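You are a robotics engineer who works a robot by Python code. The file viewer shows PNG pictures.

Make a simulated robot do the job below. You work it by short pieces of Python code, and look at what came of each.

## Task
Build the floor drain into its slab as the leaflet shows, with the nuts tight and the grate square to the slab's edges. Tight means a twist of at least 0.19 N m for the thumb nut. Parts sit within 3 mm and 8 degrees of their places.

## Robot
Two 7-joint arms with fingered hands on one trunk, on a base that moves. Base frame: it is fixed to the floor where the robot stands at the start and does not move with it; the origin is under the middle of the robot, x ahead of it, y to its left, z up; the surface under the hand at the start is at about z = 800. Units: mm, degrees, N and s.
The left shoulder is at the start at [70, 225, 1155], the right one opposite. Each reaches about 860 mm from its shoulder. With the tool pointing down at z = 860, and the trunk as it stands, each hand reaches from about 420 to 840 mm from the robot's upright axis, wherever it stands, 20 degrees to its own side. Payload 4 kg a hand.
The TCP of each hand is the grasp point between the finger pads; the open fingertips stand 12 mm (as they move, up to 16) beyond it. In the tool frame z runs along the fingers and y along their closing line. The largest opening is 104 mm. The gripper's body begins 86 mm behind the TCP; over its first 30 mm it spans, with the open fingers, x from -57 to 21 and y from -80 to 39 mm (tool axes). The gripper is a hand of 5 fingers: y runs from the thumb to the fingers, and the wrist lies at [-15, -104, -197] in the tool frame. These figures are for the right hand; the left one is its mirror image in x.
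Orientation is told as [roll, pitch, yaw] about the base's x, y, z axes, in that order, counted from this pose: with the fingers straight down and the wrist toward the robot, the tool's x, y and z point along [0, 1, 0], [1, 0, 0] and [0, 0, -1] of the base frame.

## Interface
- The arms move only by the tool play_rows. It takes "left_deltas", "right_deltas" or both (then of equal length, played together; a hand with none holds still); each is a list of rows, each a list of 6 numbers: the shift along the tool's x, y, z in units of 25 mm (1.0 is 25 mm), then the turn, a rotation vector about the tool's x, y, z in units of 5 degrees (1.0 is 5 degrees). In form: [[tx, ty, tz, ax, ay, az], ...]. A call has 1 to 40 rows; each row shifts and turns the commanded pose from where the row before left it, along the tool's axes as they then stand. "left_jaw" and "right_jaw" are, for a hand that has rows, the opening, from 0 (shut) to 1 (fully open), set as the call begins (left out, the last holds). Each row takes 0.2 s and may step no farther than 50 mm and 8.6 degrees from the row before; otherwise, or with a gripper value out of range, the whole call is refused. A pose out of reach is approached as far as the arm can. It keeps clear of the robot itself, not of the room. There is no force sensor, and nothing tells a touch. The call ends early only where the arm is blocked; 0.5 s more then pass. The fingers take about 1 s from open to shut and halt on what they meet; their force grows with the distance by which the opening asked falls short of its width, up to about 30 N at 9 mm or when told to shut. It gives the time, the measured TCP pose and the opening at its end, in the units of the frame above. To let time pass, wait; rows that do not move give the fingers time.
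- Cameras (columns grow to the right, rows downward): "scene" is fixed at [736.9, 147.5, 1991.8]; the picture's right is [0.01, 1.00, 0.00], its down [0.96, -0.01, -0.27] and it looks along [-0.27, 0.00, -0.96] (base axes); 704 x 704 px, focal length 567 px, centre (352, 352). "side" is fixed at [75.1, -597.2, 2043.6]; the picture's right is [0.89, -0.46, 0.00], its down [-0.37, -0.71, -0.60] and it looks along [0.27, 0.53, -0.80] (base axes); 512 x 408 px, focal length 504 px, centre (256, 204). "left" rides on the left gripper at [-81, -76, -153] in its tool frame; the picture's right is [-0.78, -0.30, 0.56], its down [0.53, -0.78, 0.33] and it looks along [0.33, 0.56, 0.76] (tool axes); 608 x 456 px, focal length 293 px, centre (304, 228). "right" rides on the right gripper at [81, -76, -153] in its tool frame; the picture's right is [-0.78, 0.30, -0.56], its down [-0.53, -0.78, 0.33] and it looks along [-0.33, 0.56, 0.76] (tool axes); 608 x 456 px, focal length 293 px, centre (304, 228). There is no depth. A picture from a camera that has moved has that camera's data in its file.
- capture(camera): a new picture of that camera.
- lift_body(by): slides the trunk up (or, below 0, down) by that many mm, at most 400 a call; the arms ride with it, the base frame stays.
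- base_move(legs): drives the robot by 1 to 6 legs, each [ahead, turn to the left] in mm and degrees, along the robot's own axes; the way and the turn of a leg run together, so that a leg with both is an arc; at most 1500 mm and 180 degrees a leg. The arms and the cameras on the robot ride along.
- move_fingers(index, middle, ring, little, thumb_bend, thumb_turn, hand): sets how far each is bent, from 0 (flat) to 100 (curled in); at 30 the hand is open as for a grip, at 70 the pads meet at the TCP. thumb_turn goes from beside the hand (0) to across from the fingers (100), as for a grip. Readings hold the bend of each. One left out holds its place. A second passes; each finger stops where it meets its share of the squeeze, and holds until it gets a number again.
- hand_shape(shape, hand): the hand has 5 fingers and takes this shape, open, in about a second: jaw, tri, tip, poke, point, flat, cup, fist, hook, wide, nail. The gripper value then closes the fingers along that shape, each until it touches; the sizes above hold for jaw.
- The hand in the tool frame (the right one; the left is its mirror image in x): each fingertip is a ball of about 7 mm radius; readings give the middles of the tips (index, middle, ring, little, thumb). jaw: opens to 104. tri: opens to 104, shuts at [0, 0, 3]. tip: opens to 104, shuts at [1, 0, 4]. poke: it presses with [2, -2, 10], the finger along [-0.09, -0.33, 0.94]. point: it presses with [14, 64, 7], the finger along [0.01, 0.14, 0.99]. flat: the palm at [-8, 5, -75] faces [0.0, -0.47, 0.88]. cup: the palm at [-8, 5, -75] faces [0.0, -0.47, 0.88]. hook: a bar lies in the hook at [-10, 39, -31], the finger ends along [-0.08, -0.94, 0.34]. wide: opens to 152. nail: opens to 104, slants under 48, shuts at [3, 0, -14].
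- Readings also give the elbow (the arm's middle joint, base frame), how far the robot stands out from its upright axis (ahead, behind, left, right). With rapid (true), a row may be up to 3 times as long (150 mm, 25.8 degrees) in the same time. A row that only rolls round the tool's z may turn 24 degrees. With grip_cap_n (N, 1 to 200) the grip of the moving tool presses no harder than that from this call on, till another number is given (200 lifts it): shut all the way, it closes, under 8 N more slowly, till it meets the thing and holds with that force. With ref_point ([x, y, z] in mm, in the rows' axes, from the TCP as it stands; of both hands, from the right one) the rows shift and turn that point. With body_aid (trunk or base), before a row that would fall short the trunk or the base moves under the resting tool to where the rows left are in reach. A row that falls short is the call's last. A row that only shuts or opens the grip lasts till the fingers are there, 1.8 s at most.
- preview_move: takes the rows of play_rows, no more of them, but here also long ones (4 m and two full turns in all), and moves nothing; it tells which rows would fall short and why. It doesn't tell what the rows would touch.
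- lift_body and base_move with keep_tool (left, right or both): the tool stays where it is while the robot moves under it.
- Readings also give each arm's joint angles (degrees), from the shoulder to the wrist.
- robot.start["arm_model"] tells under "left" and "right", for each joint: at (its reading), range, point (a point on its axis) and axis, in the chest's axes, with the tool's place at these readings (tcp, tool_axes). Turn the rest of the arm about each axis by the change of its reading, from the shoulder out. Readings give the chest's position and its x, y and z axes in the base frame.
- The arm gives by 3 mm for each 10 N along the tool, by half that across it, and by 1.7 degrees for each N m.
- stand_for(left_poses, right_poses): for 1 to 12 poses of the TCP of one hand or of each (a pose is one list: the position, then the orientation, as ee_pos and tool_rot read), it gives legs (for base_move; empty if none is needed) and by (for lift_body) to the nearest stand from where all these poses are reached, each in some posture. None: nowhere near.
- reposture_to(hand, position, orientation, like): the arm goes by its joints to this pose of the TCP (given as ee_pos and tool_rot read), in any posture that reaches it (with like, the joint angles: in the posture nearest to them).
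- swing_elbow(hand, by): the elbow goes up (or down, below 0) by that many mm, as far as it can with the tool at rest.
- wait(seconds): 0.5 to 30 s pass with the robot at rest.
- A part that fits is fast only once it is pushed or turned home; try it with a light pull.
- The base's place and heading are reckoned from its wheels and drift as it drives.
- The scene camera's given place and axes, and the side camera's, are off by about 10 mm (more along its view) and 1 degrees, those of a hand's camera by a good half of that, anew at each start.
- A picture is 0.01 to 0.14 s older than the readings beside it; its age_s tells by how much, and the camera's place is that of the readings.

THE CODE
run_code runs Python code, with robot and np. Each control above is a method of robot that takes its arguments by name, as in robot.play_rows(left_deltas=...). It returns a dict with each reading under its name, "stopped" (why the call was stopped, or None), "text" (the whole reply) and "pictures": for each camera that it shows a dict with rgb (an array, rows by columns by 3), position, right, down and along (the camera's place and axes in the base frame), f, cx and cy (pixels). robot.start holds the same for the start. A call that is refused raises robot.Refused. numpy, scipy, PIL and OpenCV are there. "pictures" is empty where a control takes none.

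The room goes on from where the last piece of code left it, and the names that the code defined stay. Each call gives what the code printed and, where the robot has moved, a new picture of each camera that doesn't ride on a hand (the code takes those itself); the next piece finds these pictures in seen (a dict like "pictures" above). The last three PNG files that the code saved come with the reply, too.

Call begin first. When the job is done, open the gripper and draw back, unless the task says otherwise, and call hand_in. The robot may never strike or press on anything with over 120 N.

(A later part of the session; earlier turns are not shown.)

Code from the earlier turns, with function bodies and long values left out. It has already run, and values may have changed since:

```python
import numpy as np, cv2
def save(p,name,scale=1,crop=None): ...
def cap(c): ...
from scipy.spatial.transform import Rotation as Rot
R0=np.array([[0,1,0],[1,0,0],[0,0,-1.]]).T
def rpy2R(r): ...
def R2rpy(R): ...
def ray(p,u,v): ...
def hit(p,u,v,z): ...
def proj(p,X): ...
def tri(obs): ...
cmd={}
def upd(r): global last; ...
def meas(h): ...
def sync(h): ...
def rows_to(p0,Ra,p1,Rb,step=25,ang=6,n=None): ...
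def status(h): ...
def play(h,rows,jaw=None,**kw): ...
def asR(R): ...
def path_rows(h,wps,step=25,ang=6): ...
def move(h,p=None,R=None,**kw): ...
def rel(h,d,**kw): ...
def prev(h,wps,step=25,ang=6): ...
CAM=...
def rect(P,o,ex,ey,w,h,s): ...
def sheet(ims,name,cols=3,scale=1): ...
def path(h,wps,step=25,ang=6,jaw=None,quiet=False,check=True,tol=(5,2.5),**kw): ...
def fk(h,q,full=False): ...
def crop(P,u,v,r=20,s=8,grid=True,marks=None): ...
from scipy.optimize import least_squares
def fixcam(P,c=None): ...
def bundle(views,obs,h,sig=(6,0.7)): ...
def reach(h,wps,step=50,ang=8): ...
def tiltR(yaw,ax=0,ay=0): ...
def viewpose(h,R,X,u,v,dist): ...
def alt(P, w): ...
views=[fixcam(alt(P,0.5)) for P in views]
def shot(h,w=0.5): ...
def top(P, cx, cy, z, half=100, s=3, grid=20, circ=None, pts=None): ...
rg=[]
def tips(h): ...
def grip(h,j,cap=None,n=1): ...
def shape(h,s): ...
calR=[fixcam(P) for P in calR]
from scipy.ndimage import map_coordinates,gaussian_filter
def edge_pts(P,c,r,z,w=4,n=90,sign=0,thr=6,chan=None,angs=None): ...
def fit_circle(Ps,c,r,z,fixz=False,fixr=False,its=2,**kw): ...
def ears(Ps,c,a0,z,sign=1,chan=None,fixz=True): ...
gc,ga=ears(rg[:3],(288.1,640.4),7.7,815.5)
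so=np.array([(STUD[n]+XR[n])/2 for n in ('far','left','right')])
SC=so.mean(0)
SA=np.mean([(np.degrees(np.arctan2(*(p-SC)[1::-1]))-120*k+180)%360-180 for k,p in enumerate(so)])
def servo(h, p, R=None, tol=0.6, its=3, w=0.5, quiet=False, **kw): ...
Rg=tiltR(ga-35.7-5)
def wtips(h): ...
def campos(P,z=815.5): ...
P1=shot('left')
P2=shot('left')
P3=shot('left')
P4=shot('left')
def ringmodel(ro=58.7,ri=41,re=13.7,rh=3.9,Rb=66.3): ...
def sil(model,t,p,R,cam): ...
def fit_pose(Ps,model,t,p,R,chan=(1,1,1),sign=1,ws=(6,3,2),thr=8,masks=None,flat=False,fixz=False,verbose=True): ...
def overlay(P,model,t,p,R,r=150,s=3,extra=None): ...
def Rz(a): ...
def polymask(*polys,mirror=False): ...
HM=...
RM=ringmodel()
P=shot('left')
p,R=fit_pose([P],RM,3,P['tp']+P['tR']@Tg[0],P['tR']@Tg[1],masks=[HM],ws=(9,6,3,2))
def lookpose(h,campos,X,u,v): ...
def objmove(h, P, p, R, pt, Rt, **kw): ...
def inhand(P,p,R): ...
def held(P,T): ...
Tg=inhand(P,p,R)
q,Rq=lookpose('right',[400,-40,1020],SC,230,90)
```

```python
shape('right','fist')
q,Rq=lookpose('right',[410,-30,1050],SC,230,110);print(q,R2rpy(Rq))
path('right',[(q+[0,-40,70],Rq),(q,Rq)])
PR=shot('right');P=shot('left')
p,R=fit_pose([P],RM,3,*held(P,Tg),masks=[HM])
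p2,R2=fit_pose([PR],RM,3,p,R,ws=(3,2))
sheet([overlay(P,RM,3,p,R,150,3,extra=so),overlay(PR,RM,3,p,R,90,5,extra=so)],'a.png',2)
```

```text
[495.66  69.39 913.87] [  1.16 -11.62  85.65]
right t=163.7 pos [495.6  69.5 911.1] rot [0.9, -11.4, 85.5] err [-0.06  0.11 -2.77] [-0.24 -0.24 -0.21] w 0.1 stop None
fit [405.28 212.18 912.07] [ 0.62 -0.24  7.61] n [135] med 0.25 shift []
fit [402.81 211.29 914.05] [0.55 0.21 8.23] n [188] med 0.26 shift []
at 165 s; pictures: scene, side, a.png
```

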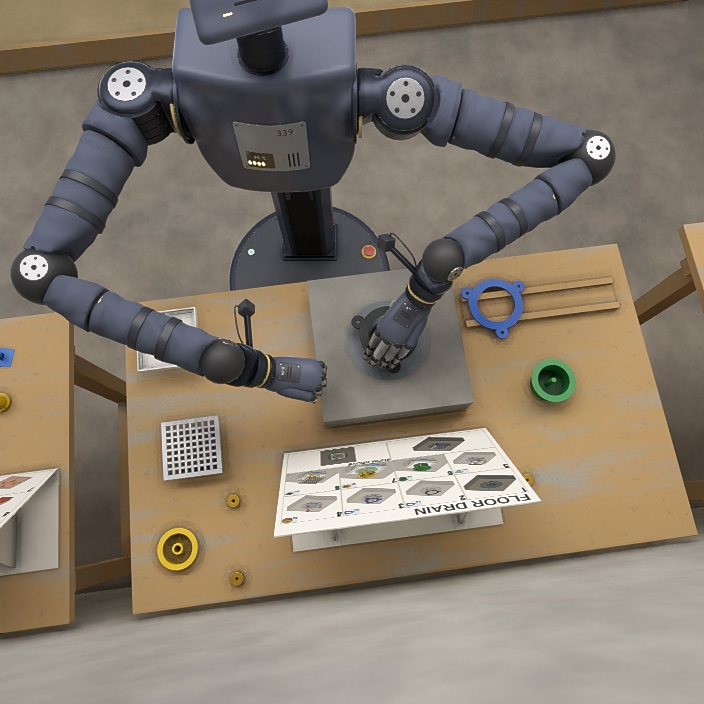

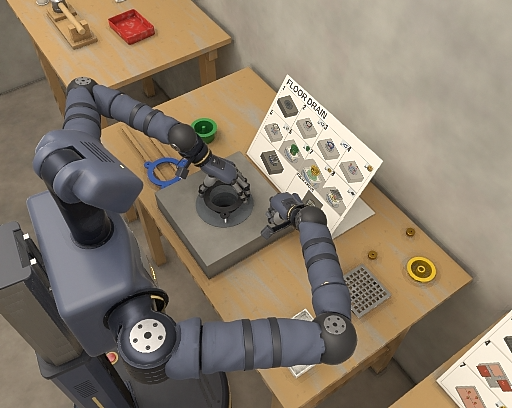

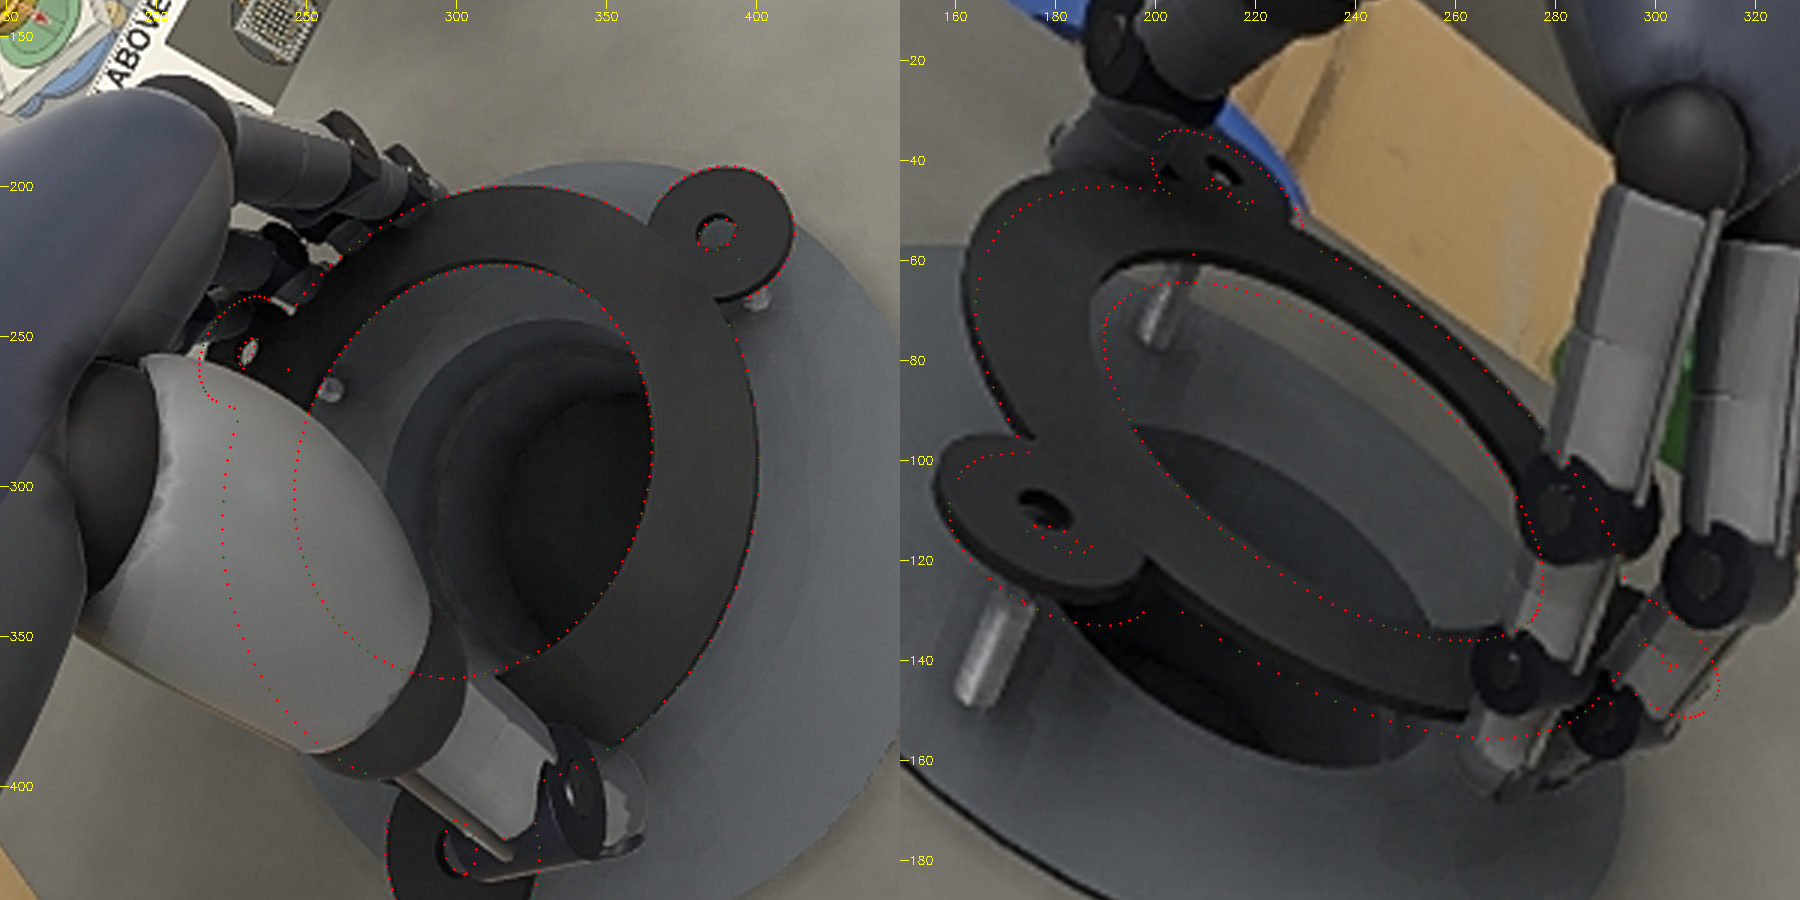

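```python
print('flange',fit_circle(views+calR,SC,83.5,876,sign=1,chan=(1,0,-1),thr=2))
print('flange',fit_circle(views+calR,SC,83.5,876,sign=0,thr=4))
print('hole',fit_circle(views+calR,SC,40.5,876,sign=1))
sheet([top(views[1],SC[0],SC[1],876,95,4.5,circ=[(SC[0],SC[1],83.5),(SC[0],SC[1],40.5)]+[(a[0],a[1],3) for a in so]),top(PR,SC[0],SC[1],876,95,4.5,circ=[(SC[0],SC[1],83.5),(SC[0],SC[1],40.5)]+[(a[0],a[1],3) for a in so])],'a.png',2)
```

```text
flange (array([404.01, 211.84,  84.27, 875.75]), 0.3974596059340598, 1709)
flange (array([403.89, 211.87,  84.37, 875.84]), 0.6175413826816367, 1530)
hole (array([404.05, 211.76,  40.48, 876.07]), 0.3855438024629443, 1890)
at 165 s; pictures: a.png
```

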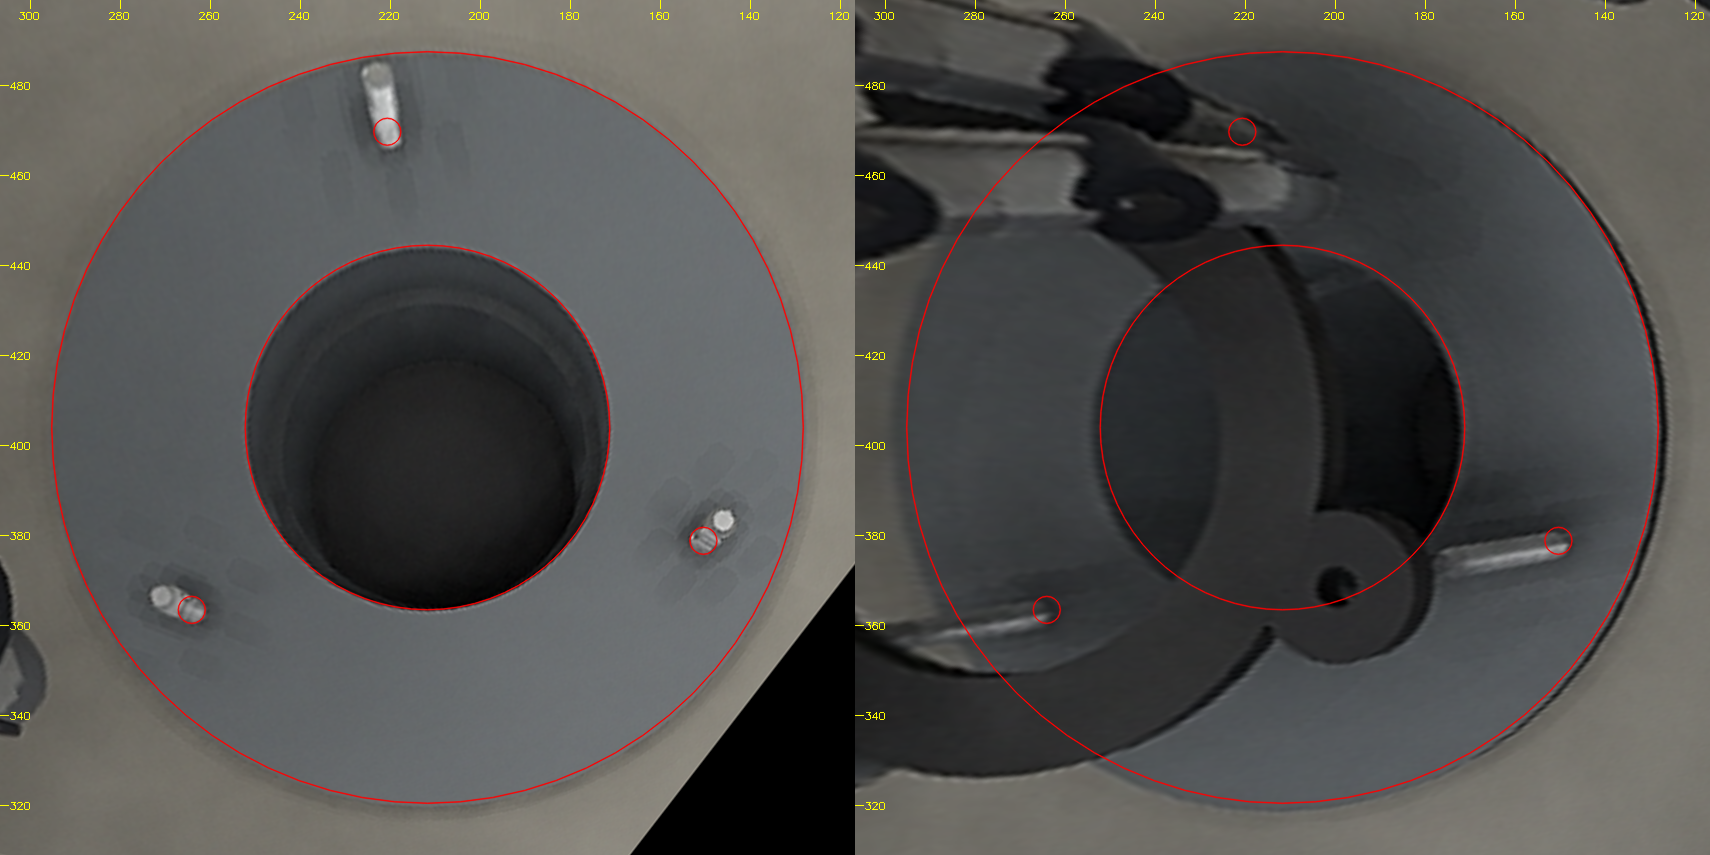

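```python
FC=np.array([404.05,211.76,876.0])
def circmodel(*cs,step=3):
    P=[];N=[];K=[]
    for k,(r,sg,z) in enumerate(cs):
        for a in np.radians(np.arange(0,360,step)):
            u=np.array([np.cos(a),np.sin(a),0]);P.append(r*u+[0,0,z]);N.append(sg*u);K.append(k)
    return np.array(P),np.array(N),np.array(K)
def objmask(P,p,R,t=3,dil=5):
    m=np.zeros((456,608),np.uint8);a=np.radians(np.arange(0,360,6));u=np.stack([np.cos(a),np.sin(a),0*a],1)
    for dz in (0,-t):
        mm=np.zeros_like(m)
        cv2.fillPoly(mm,[proj(P,p+(58.7*u+[0,0,dz])@R.T).astype(np.int32)],1);cv2.fillPoly(mm,[proj(P,p+(41*u+[0,0,dz])@R.T).astype(np.int32)],0)
        for k in range(3): cv2.fillPoly(mm,[proj(P,p+(Rz(120*k)@[66.3,0,0]+13.7*u+[0,0,dz])@R.T).astype(np.int32)],1)
        m|=mm
    return cv2.dilate(m,np.ones((dil*2+1,)*2,np.uint8))>0
def register(P,mask=None,circles=((84.3,(1,0,-1),1,1.5,1.2),(40.5,(1,1,1),1,0,4)),verbose=True):
    Q=dict(P);img=np.asarray(P['rgb']).astype(float);tot=np.zeros(3)
    for w in (4,2.5):
        D=[]
        for r,chan,sg,t,thr in circles:
            g=img@np.array(chan,float)/np.abs(chan).sum()*(2 if chan[1]==0 else 1)
            a=np.radians(np.arange(0,360,2));U=np.stack([np.cos(a),np.sin(a),0*a],1);X=FC+r*U
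            vis=np.einsum('ij,ij->i',U,Q['position']-X)>0;X[vis,2]-=t
            m=proj(Q,X);tt=proj(Q,X+np.cross([0,0,1],U))-m;n=np.stack([tt[:,1],-tt[:,0]],1);n/=np.linalg.norm(n,axis=1)[:,None]
            n*=np.sign(np.einsum('ij,ij->i',n,proj(Q,X+U)-m))[:,None]
            ss=np.arange(-w,w+.01,.25);Z=m[:,None]+ss[None,:,None]*n[:,None]
            ok=(Z.min((1,2))>1)&(Z[...,0].max(1)<607)&(Z[...,1].max(1)<455)
            if mask is not None:
                mi=np.clip(m.astype(int),0,[607,455]);ok&=~mask[mi[:,1],mi[:,0]]
            pr=map_coordinates(g,[Z[...,1]-.5,Z[...,0]-.5],order=1,mode='nearest')
            d=np.gradient(gaussian_filter(pr,(0,2)),.25,axis=1)*sg
            j=d.argmax(1);ok&=(d.max(1)>thr)&(j>0)&(j<len(ss)-1)
            D.append((X[ok],(m+ss[j][:,None]*n)[ok],n[ok]))
        X,e,n=[np.concatenate(z) for z in zip(*D)]
        s=least_squares(lambda x:np.concatenate([np.einsum('ij,ij->i',proj(Q,X-x)-e,n),(x+tot)*0.4]),np.zeros(3),loss='soft_l1',f_scale=0.4)
        Q['position']=Q['position']+s.x;Q['tp']=Q['tp']+s.x;tot+=s.x
    if verbose: print('reg',tot,[len(d[0]) for d in D],round(float(np.median(np.abs(s.fun))),2))
    return Q
HMR=polymask([(250,0),(608,0),(608,456),(300,456),(300,200),(255,170)])
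Pq=register(P,HM|objmask(P,p,R));PRq=register(PR,HMR|objmask(PR,p2,R2))
p,R=fit_pose([Pq],RM,3,p,R,masks=[HM]);p2,R2=fit_pose([PRq],RM,3,p2,R2,ws=(3,2),masks=[HMR])
for V in views[:3]: register(V,HM)
```

```text
reg [-1.25 -0.57  0.92] [80, 56] 0.24
reg [ 0.77 -0.2  -0.72] [112, 88] 0.21
fit [404.03 211.61 912.97] [ 0.55 -0.21  7.57] n [135] med 0.25 shift []
fit [402.6  215.   910.99] [1.1  0.02 7.69] n [122] med 0.2 shift []
reg [0.16 0.21 0.02] [125, 180] 0.04
reg [-0.01  0.18  1.26] [180, 180] 0.02
reg [ 0.79 -0.43  1.4 ] [180, 180] 0.23
at 165 s; pictures: none, as the robot has not moved
```

```python
def ringpose(T,t=3,right=True,chan=(1,1,1),sign=1,name='a.png',thr=8):
    global P,PR,Pq,PRq
    P=shot('left');p,R=fit_pose([P],RM,t,*held(P,T),masks=[HM],chan=chan,sign=sign,verbose=False,ws=(8,5,3,2),thr=thr)
    Pq=register(P,HM|objmask(P,p,R,t));p=p+Pq['position']-P['position'];print('left only',p,Rot.from_matrix(R).as_euler('xyz',degrees=True))
    ims=[]
    if right:
        PR=shot('right',0);PRq=register(PR,HMR|objmask(PR,p,R,t,7))
        p,R=fit_pose([Pq,PRq],RM,t,p,R,ws=(3,2),masks=[HM,HMR],chan=chan,sign=sign,thr=thr)
        ims=[overlay(PRq,RM,t,p,R,90,5,extra=so)]
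    sheet([overlay(Pq,RM,t,p,R,150,3,extra=so)]+ims,name,2)
    H=np.array([p+R@Rz(120*k)@[66.3,0,0] for k in range(3)]);print('holes - studs',(H-so).round(2).tolist())
    return Pq,p,R
Pq,p,R=ringpose(Tg);Tg=inhand(Pq,p,R)
objmove('left',Pq,p,R,[SC[0],SC[1],902.5],Rz(SA),step=4,ang=2)
Pq,p,R=ringpose(Tg);Tg=inhand(Pq,p,R)
```

```text
reg [-1.26 -0.59  0.95] [80, 56] 0.19
left only [404.01 211.55 912.96] [ 0.58 -0.25  7.6 ]
reg [ 0.72 -0.13 -0.73] [105, 77] 0.22
fit [403.97 211.58 913.04] [ 0.57 -0.23  7.63] n [134, 122] med 0.23 shift [-0.63  0.18  0.05]
holes - studs [[-0.12, -0.25, 17.03], [-0.06, -0.01, 16.03], [-0.16, -0.12, 15.04]]
left t=166.2 pos [401.4 208.7 897.2] rot [-6.0, -0.4, -34.3] err [-2.68  2.38 -0.24] [-0.18  0.18 -0.26] w 111.7 stop None
reg [-0.58 -1.23  0.84] [87, 48] 0.03
left only [403.65 211.52 902.88] [-0.2   0.22  7.51]
reg [ 0.73 -0.22 -0.69] [92, 51] 0.23
fit [403.6  211.56 902.91] [-0.26  0.35  7.53] n [118, 118] med 0.23 shift [-0.46  0.1   0.03]
holes - studs [[-0.48, -0.39, 6.24], [-0.34, 0.04, 5.41], [-0.63, -0.11, 6.08]]
at 167 s; pictures: scene, side, a.png
```

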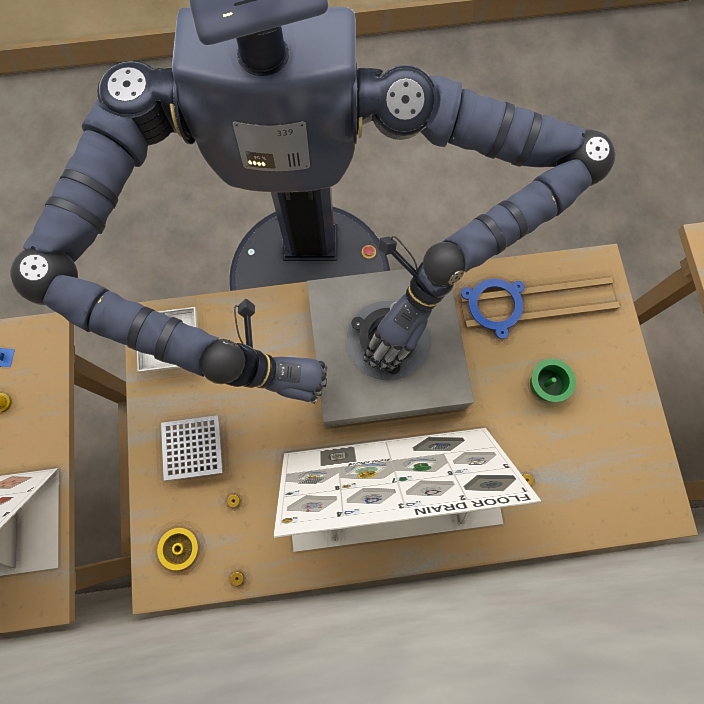

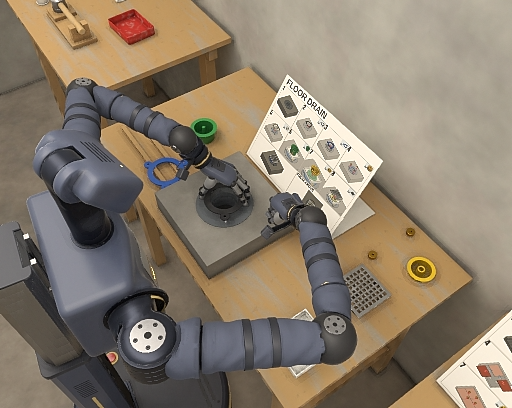

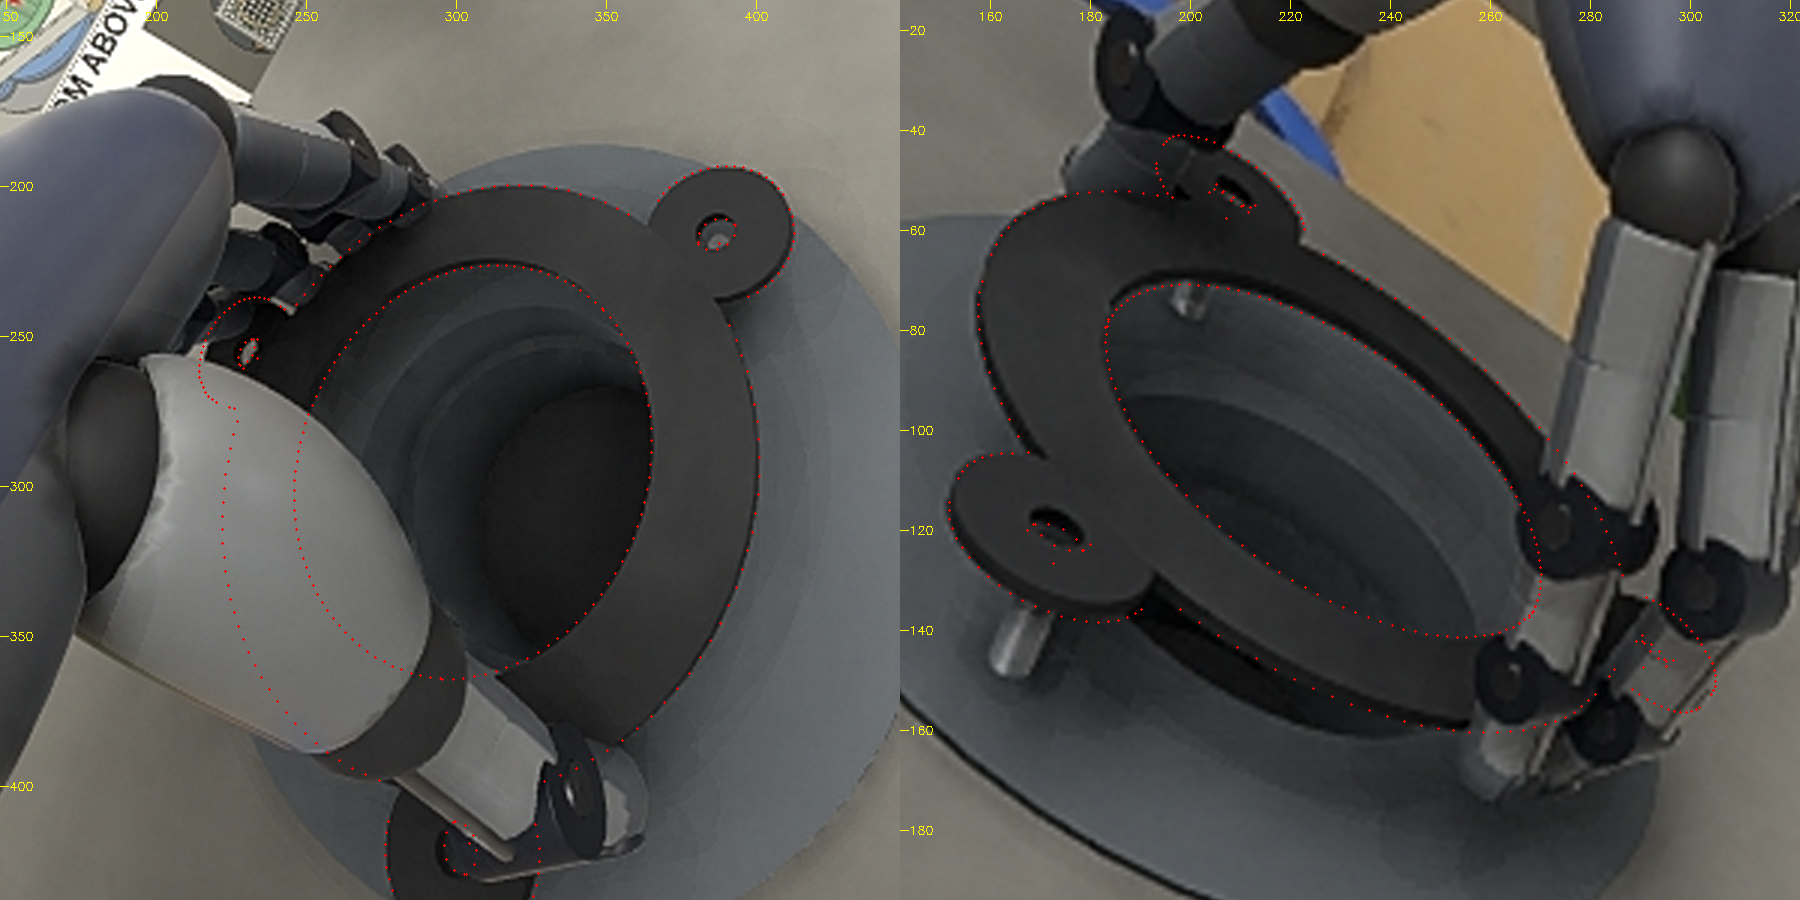

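```python
rel('left',[0.6,0.15,0],step=1)
rel('left',[0,0,-9],step=1.5)
Pq,p,R=ringpose(Tg);print(inhand(Pq,p,R)[0],Tg[0]);print(wtips('left'))
```

```text
left t=167.0 pos [400.8 207.6 898.4] rot [-5.8, -0.5, -34.4] err [-3.88  1.13  0.96] [-0.07 -0.01 -0.36] w 111.7 stop None
left t=168.7 pos [401.9 206.1 889.4] rot [-5.8, -0.5, -34.4] err [-2.78 -0.37  0.96] [-0.07 -0.01 -0.36] w 111.7 stop None
reg [ 0.47 -0.37  0.45] [87, 0] 0.18
left only [404.48 211.62 893.14] [0.1  0.45 7.23]
reg [ 0.81 -0.49 -0.3 ] [97, 5] 0.21
fit [404.45 211.7  893.16] [-0.02  0.48  7.21] n [101, 120] med 0.21 shift [-0.36  0.21  0.13]
holes - studs [[0.41, -0.62, -3.66], [0.8, 0.4, -4.02], [-0.13, 0.17, -3.83]]
[ 5.72 -0.97 -3.62] [ 5.39 -0.83 -3.71]
[[447.44 166.72 889.2 ]
 [457.82 181.48 885.76]
 [462.78 196.34 886.5 ]
 [470.88 212.66 901.84]
 [349.23 242.61 889.1 ]]
at 169 s; pictures: scene, side, a.png
```

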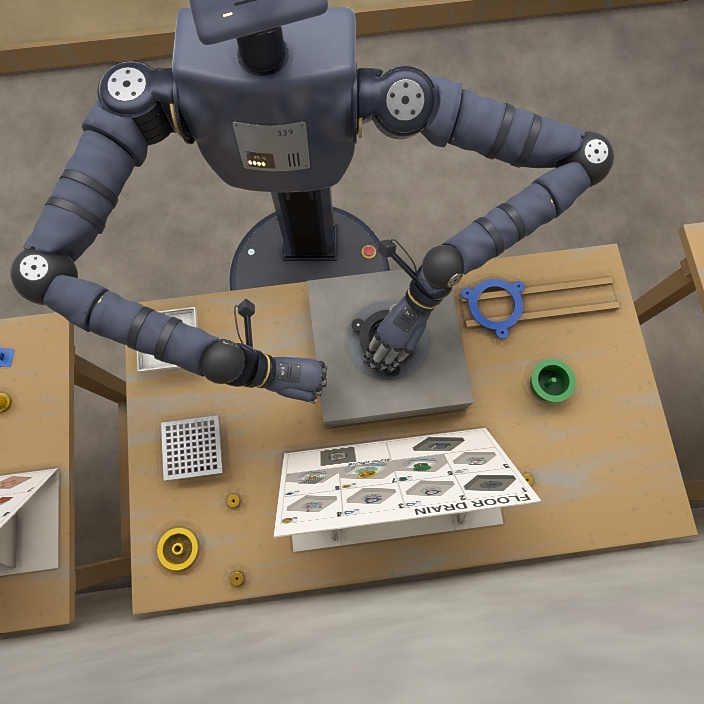

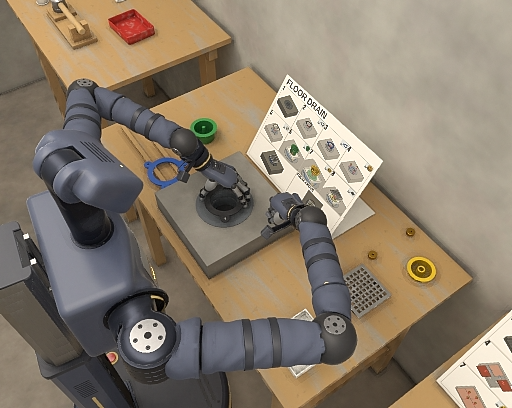

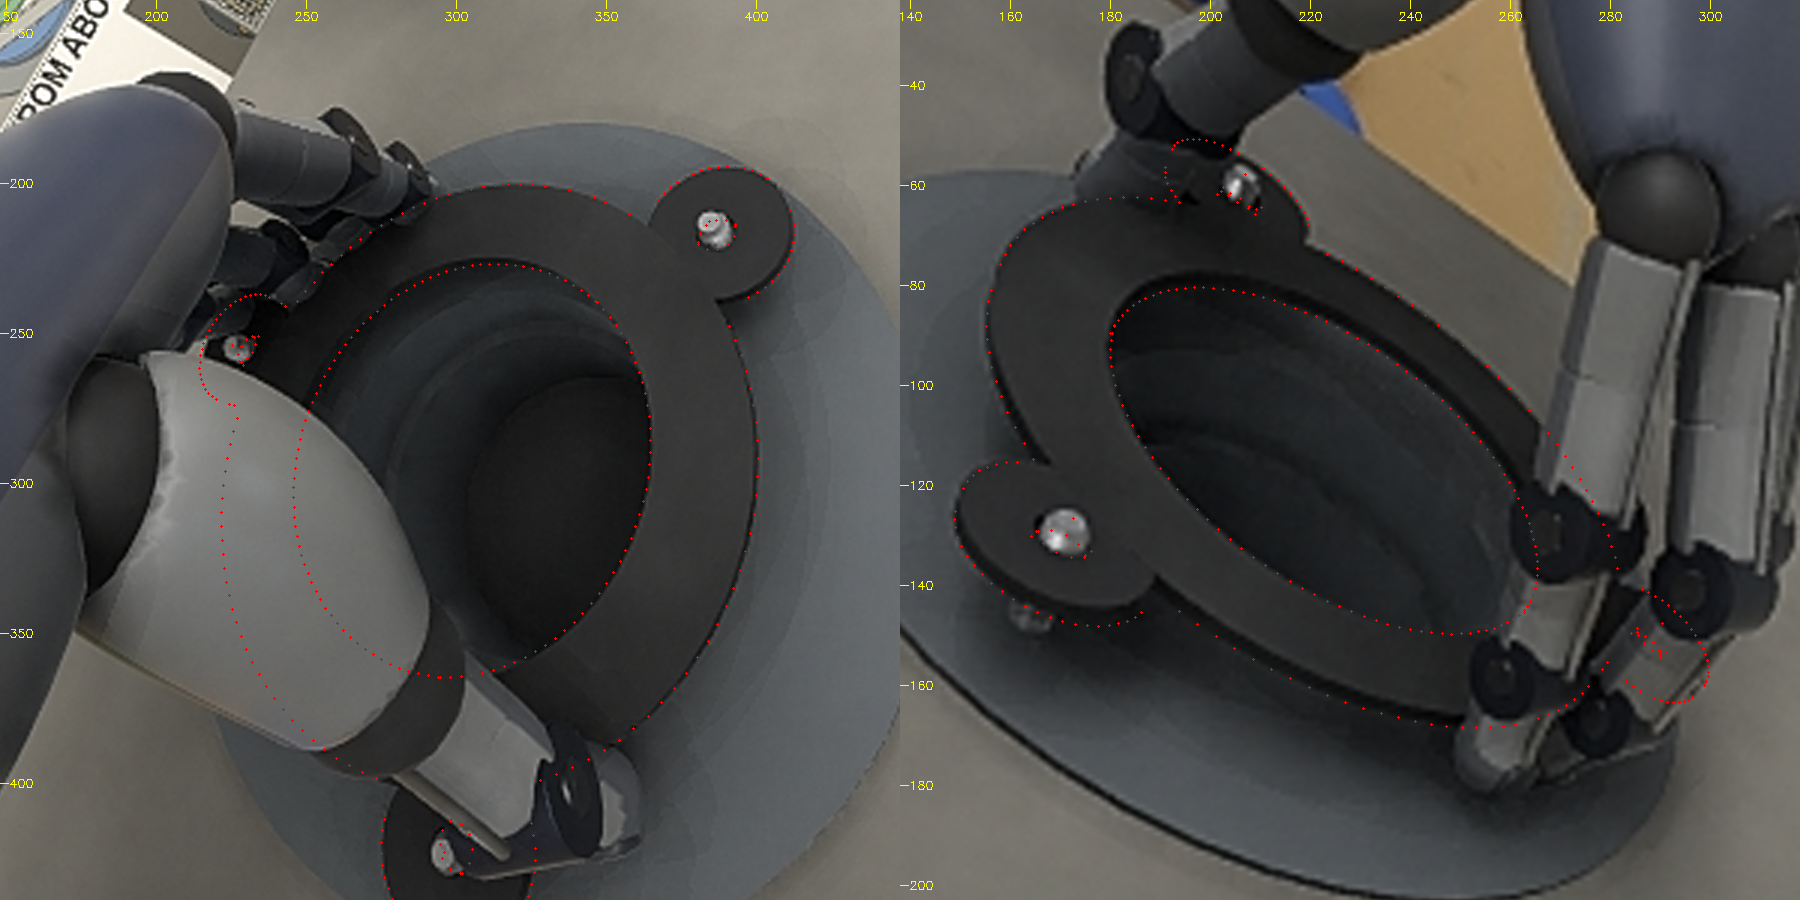

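```python
rel('left',[-0.3,0,-2],step=1)
grip('left',0.88,n=3);upd(robot.wait(seconds=0.7));tips('left')
P=shot('left');PR=shot('right',0)
rel('left',[0,0,50],step=10)
P2=shot('left');PR2=shot('right',0)
p,R=fit_pose([P2],RM,3,[SC[0],SC[1],879],Rz(SA),masks=[HM])
sheet([crop(P,330,300,150,3),crop(PR,225,125,90,5),overlay(P2,RM,3,p,R,150,3),crop(PR2,225,125,90,5)],'a.png',2,0.8)
```

```text
left t=170.0 pos [401.6 206.2 888.5] rot [-5.8, -0.7, -34.3] err [-2.78 -0.27  2.06] [-0.18 -0.18 -0.26] w 111.9 stop None
wide w 133.2 bend [21.0, 22.0, 20.0, 14.0, 0.0, 100.0]
[[-5.6, 73.8, -7.3], [11.2, 74.0, -6.7], [28.0, 75.0, -8.9], [42.3, 67.3, -27.4], [-0.3, -74.2, -6.5]]
left t=174.2 pos [402.3 206.8 937. ] rot [-5.8, -0.6, -34.4] err [-2.08  0.33  0.56] [-0.13 -0.1  -0.36] w 133.2 stop None
fit [405.46 211.98 878.04] [0.38 0.05 8.03] n [207] med 0.24 shift []
at 175 s; pictures: scene, side, a.png
```

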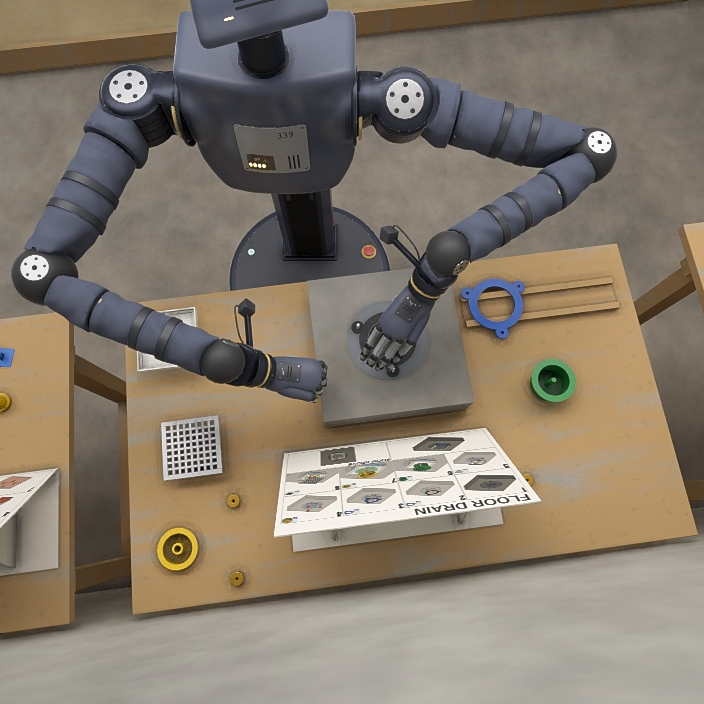

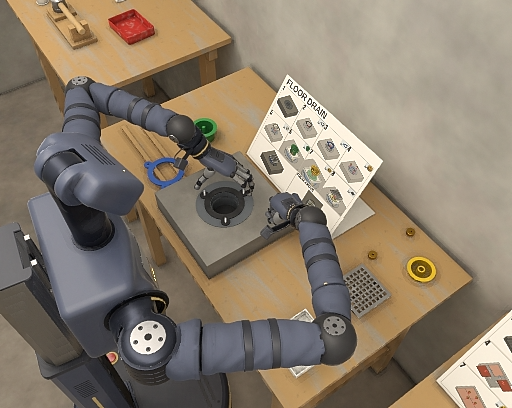

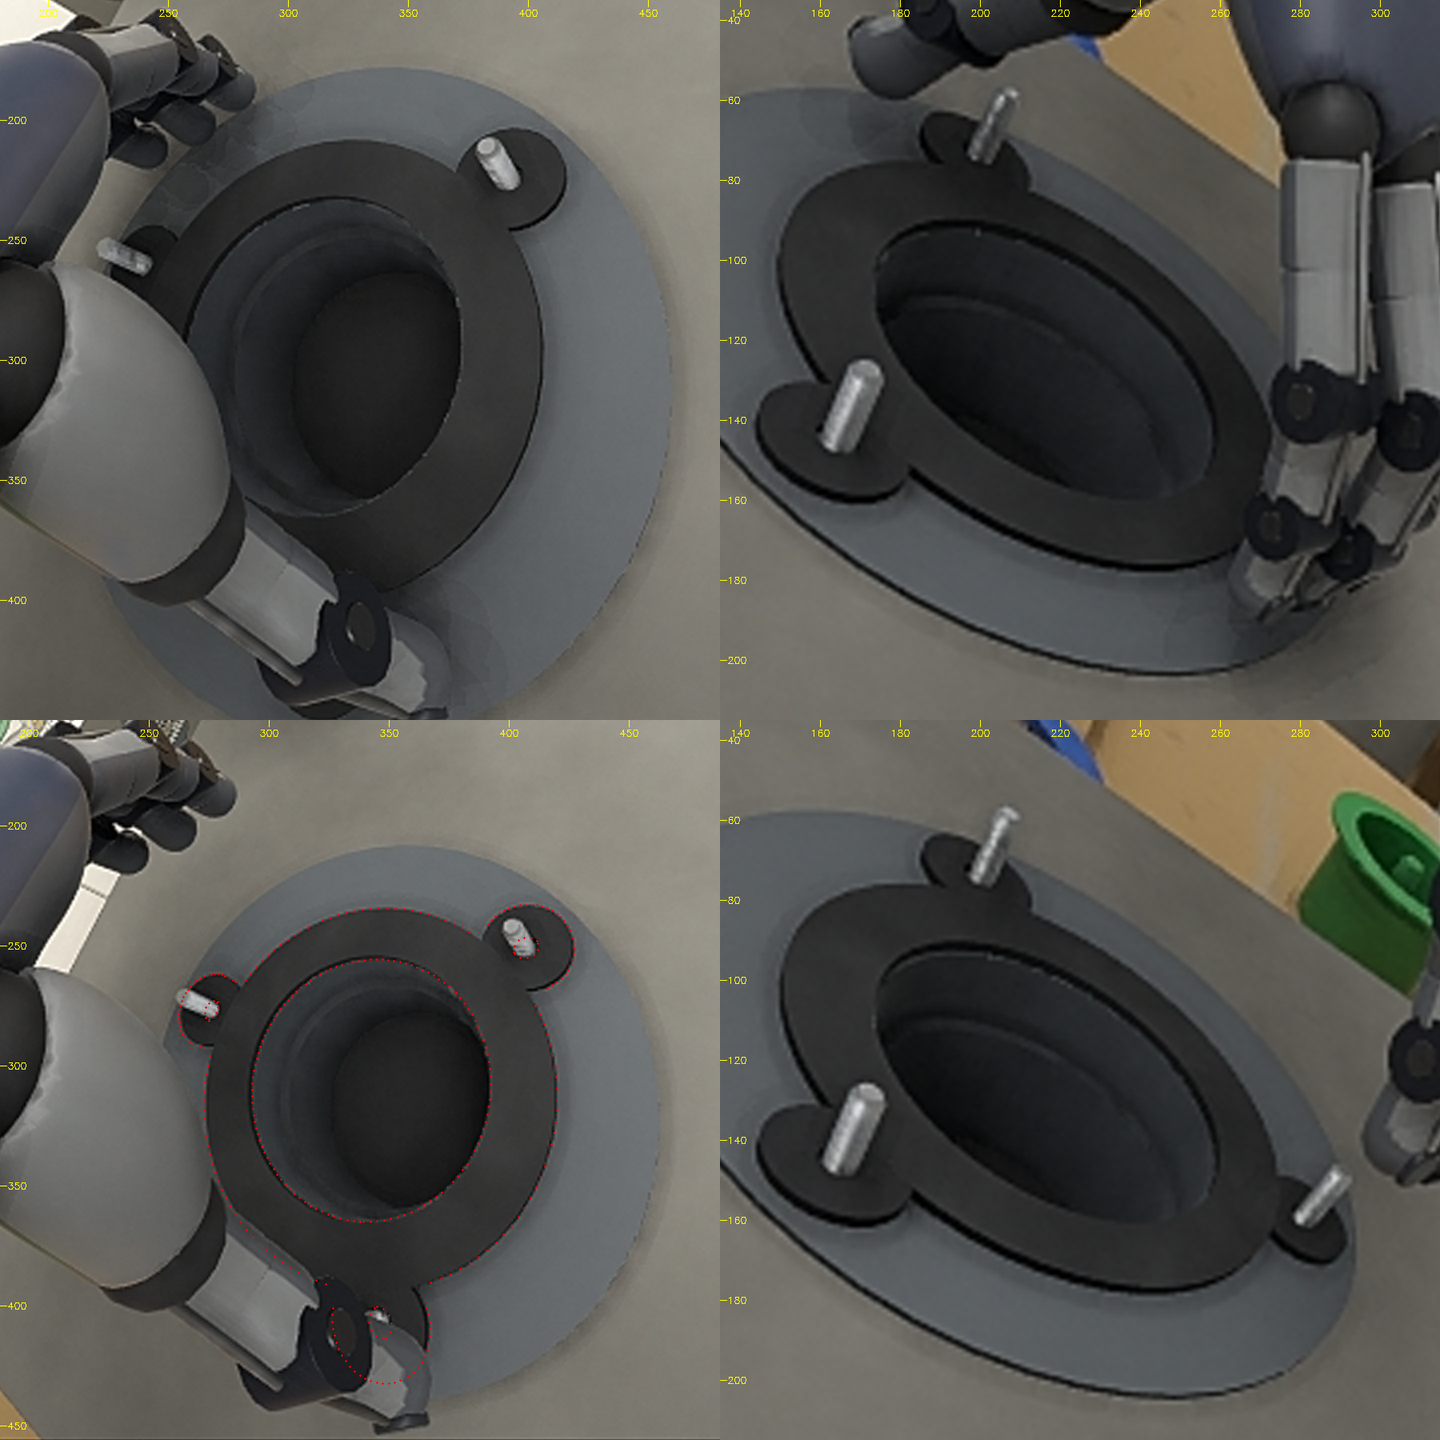

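```python
BL=(1,0,-1)
for t in (5,6,7,8):
    p,R=fit_pose([rg[3],rg[0]],RM,t,[308,453,818],Rz(7.7),chan=BL,sign=1,thr=4,flat=True,ws=(8,5,3,2))
bc=p.copy();ba=Rot.from_matrix(R).as_euler('xyz',degrees=True)[2]
path('left',[([395,300,960],None),([305,450,940],Rg)],step=20)
P=shot('left')
for t in (5,6,7,8): p,R=fit_pose([P],RM,t,bc,Rz(ba),chan=BL,sign=1,thr=4,flat=True,masks=[HM])
save(overlay(P,RM,6,p,R,120,4),'a.png')
```

```text
fit [307.13 453.01 818.65] [0.   0.   8.21] n [342, 336] med 0.37 shift [-0.17 -1.46 -0.54]
fit [307.2  453.02 818.65] [0.   0.   8.19] n [342, 334] med 0.46 shift [-0.17 -1.6  -0.58]
fit [307.27 453.02 818.6 ] [0.  0.  8.2] n [342, 325] med 0.48 shift [-0.16 -1.63 -0.61]
fit [307.32 453.04 818.59] [0.   0.   8.21] n [341, 317] med 0.5 shift [-0.17 -1.63 -0.65]
left t=178.0 pos [306.4 449.4 940.9] rot [0.1, -0.4, -33.4] err [ 1.4 -0.6  0.9] [-0.14 -0.39 -0.42] w 133.2 stop None
fit [307.4  452.35 818.3 ] [-0.    0.    8.18] n [342] med 0.49 shift []
fit [307.51 452.37 818.31] [-0.    0.    8.19] n [342] med 0.51 shift []
fit [307.58 452.38 818.34] [-0.    0.    8.22] n [342] med 0.51 shift []
fit [307.68 452.4  818.3 ] [-0.   -0.    8.22] n [342] med 0.73 shift []
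at 178 s; pictures: scene, side, a.png
```

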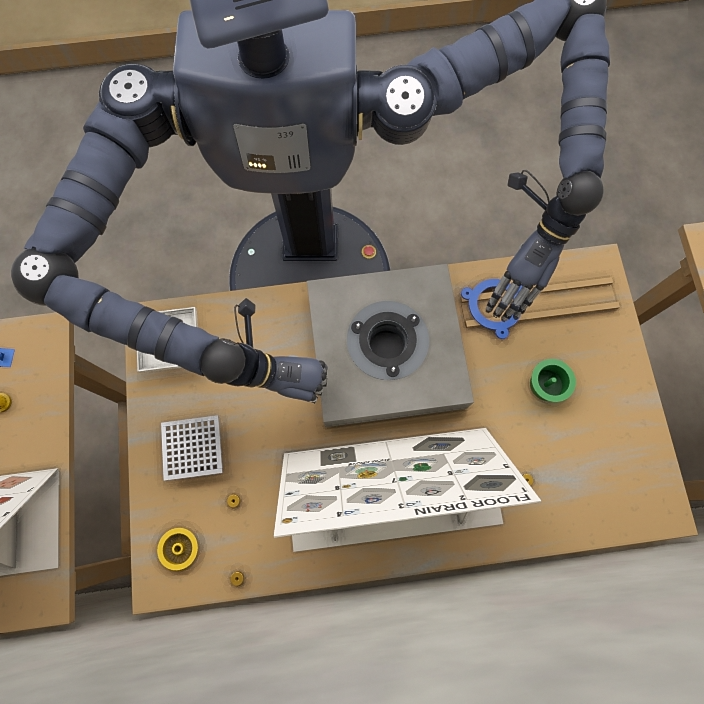

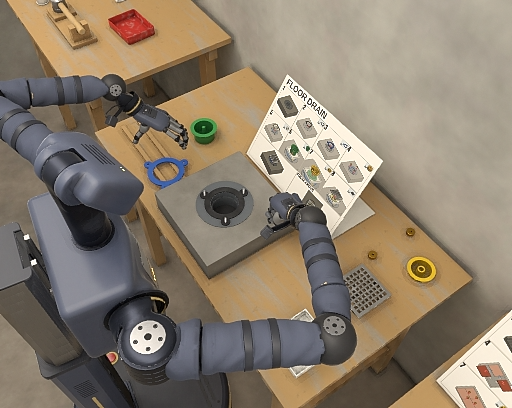

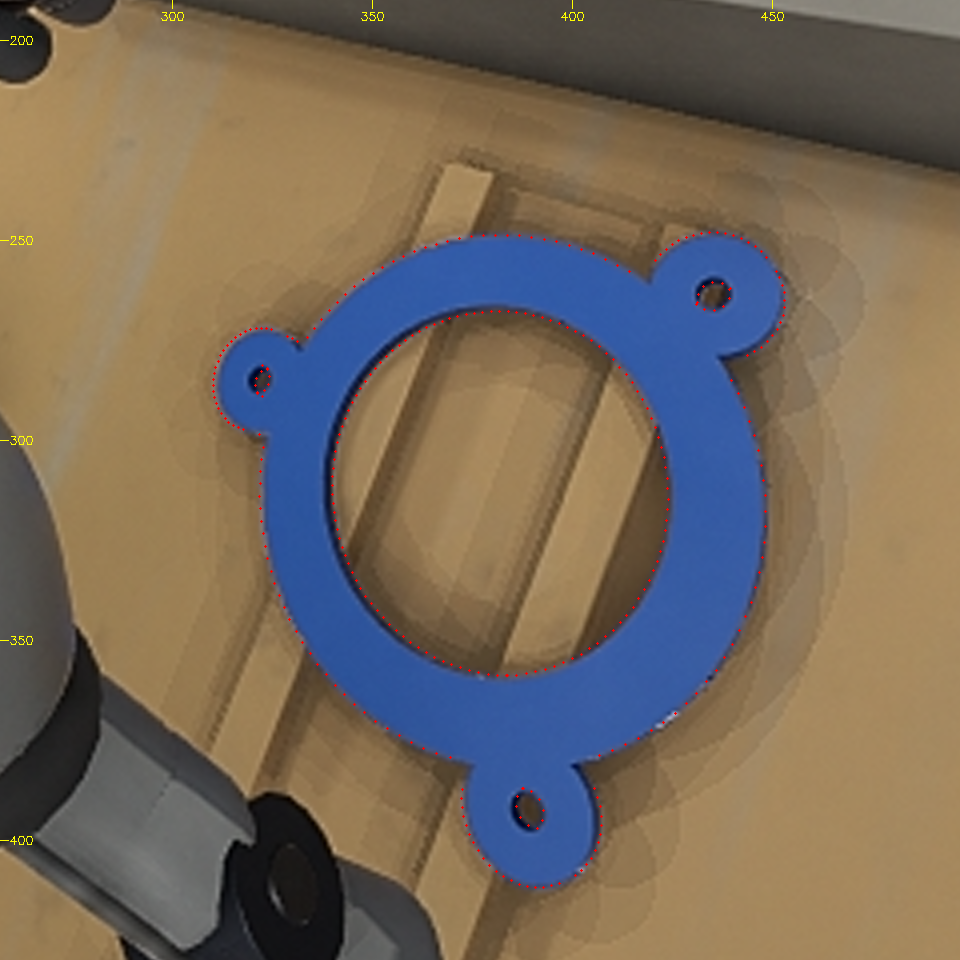

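```python
for d in (0,0.3,0.5): 
    RMb=ringmodel(58.7+d,41-d,13.7+d,3.9-d);p,R=fit_pose([P],RMb,5.5,bc,Rz(ba),chan=BL,sign=1,thr=4,flat=True,masks=[HM])
RMb=ringmodel(59,40.7,14,3.6)
bc=np.array([307.3,452.6,818])
Rb=tiltR(8.2-40.7);pb=np.array([bc[0],bc[1],812.5])-Rb@np.array([5,0,0])
grip('left',0.89)
move('left',pb+[0,0,30],Rb,step=15)
P=shot('left');p,R=fit_pose([P],RMb,5.5,bc,Rz(8.2),chan=BL,sign=1,thr=4,flat=True,masks=[HM])
d=(p-bc)+(pb+[0,0,30]-P['tp']);print('corr',d)
rel('left',d*[1,1,0.5]+[0,0,-30],step=6)
P1=shot('left');p,R=fit_pose([P1],RMb,5.5,bc,Rz(8.2),chan=BL,sign=1,thr=4,flat=True,masks=[HM]);Tb=inhand(P1,p,R);print(Tb[0])
grip('left',0.70,cap=10);upd(robot.wait(seconds=1.0));tips('left');print(wtips('left'))
P2=shot('left')
rel('left',[0,0,20],step=4)
P3=shot('left');tips('left')
p,R=fit_pose([P3],RMb,5.5,*held(P3,Tb),chan=BL,sign=1,thr=4,masks=[HM],ws=(9,6,3,2));Tb=inhand(P3,p,R)
sheet([crop(P2,330,300,150,3),overlay(P3,RMb,5.5,p,R,150,3)],'a.png',2)
```

```text
fit [307.46 452.36 818.29] [-0.    0.    8.18] n [342] med 0.49 shift []
fit [307.81 452.45 817.19] [-0.    0.    8.22] n [342] med 0.73 shift []
fit [308.09 452.51 816.35] [-0.  -0.   8.2] n [342] med 0.74 shift []
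left t=180.7 pos [304.5 449.7 842. ] rot [0.0, 0.0, -32.9] err [-0.11  1.32 -0.5 ] [ 0.   0.  -0.4] w 135.4 stop None
fit [307.65 452.52 818.59] [ 0.   -0.    8.53] n [224] med 0.84 shift []
corr [ 1.11 -0.59  1.17]
left t=182.6 pos [305.4 449.8 811.5] rot [0.1, -0.1, -32.9] err [-0.33  2.   -1.59] [ 0.03 -0.14 -0.4 ] w 135.4 stop None
fit [307.99 453.55 817.75] [ 0.   -0.    8.42] n [181] med 0.78 shift []
[ 5.77  0.12 -4.63]
wide w 113.1 bend [26.0, 28.0, 31.0, 32.0, 15.0, 97.0]
[[-5.0, 63.0, 0.5], [10.9, 62.5, 2.0], [27.9, 57.5, 0.4], [43.9, 57.0, -19.1], [-0.2, -63.2, -1.3]]
[[358.31 409.52 814.98]
 [366.43 423.2  813.47]
 [371.3  440.25 815.  ]
 [379.22 454.17 834.49]
 [254.32 481.2  815.02]]
left t=187.3 pos [304.7 448.4 833.6] rot [-0.2, -0.1, -32.7] err [-1.03  0.6   0.51] [-0.22  0.02 -0.2 ] w 109.8 stop None
wide w 109.9 bend [29.0, 29.0, 33.0, 35.0, 38.0, 97.0]
[[-5.3, 60.7, 1.8], [10.8, 60.6, 3.2], [28.2, 56.3, 0.2], [43.3, 53.1, -16.8], [0.8, -61.7, -1.7]]
fit [307.97 450.89 835.14] [ 5.87 -3.22 10.35] n [189] med 0.52 shift []
at 188 s; pictures: scene, side, a.png
```

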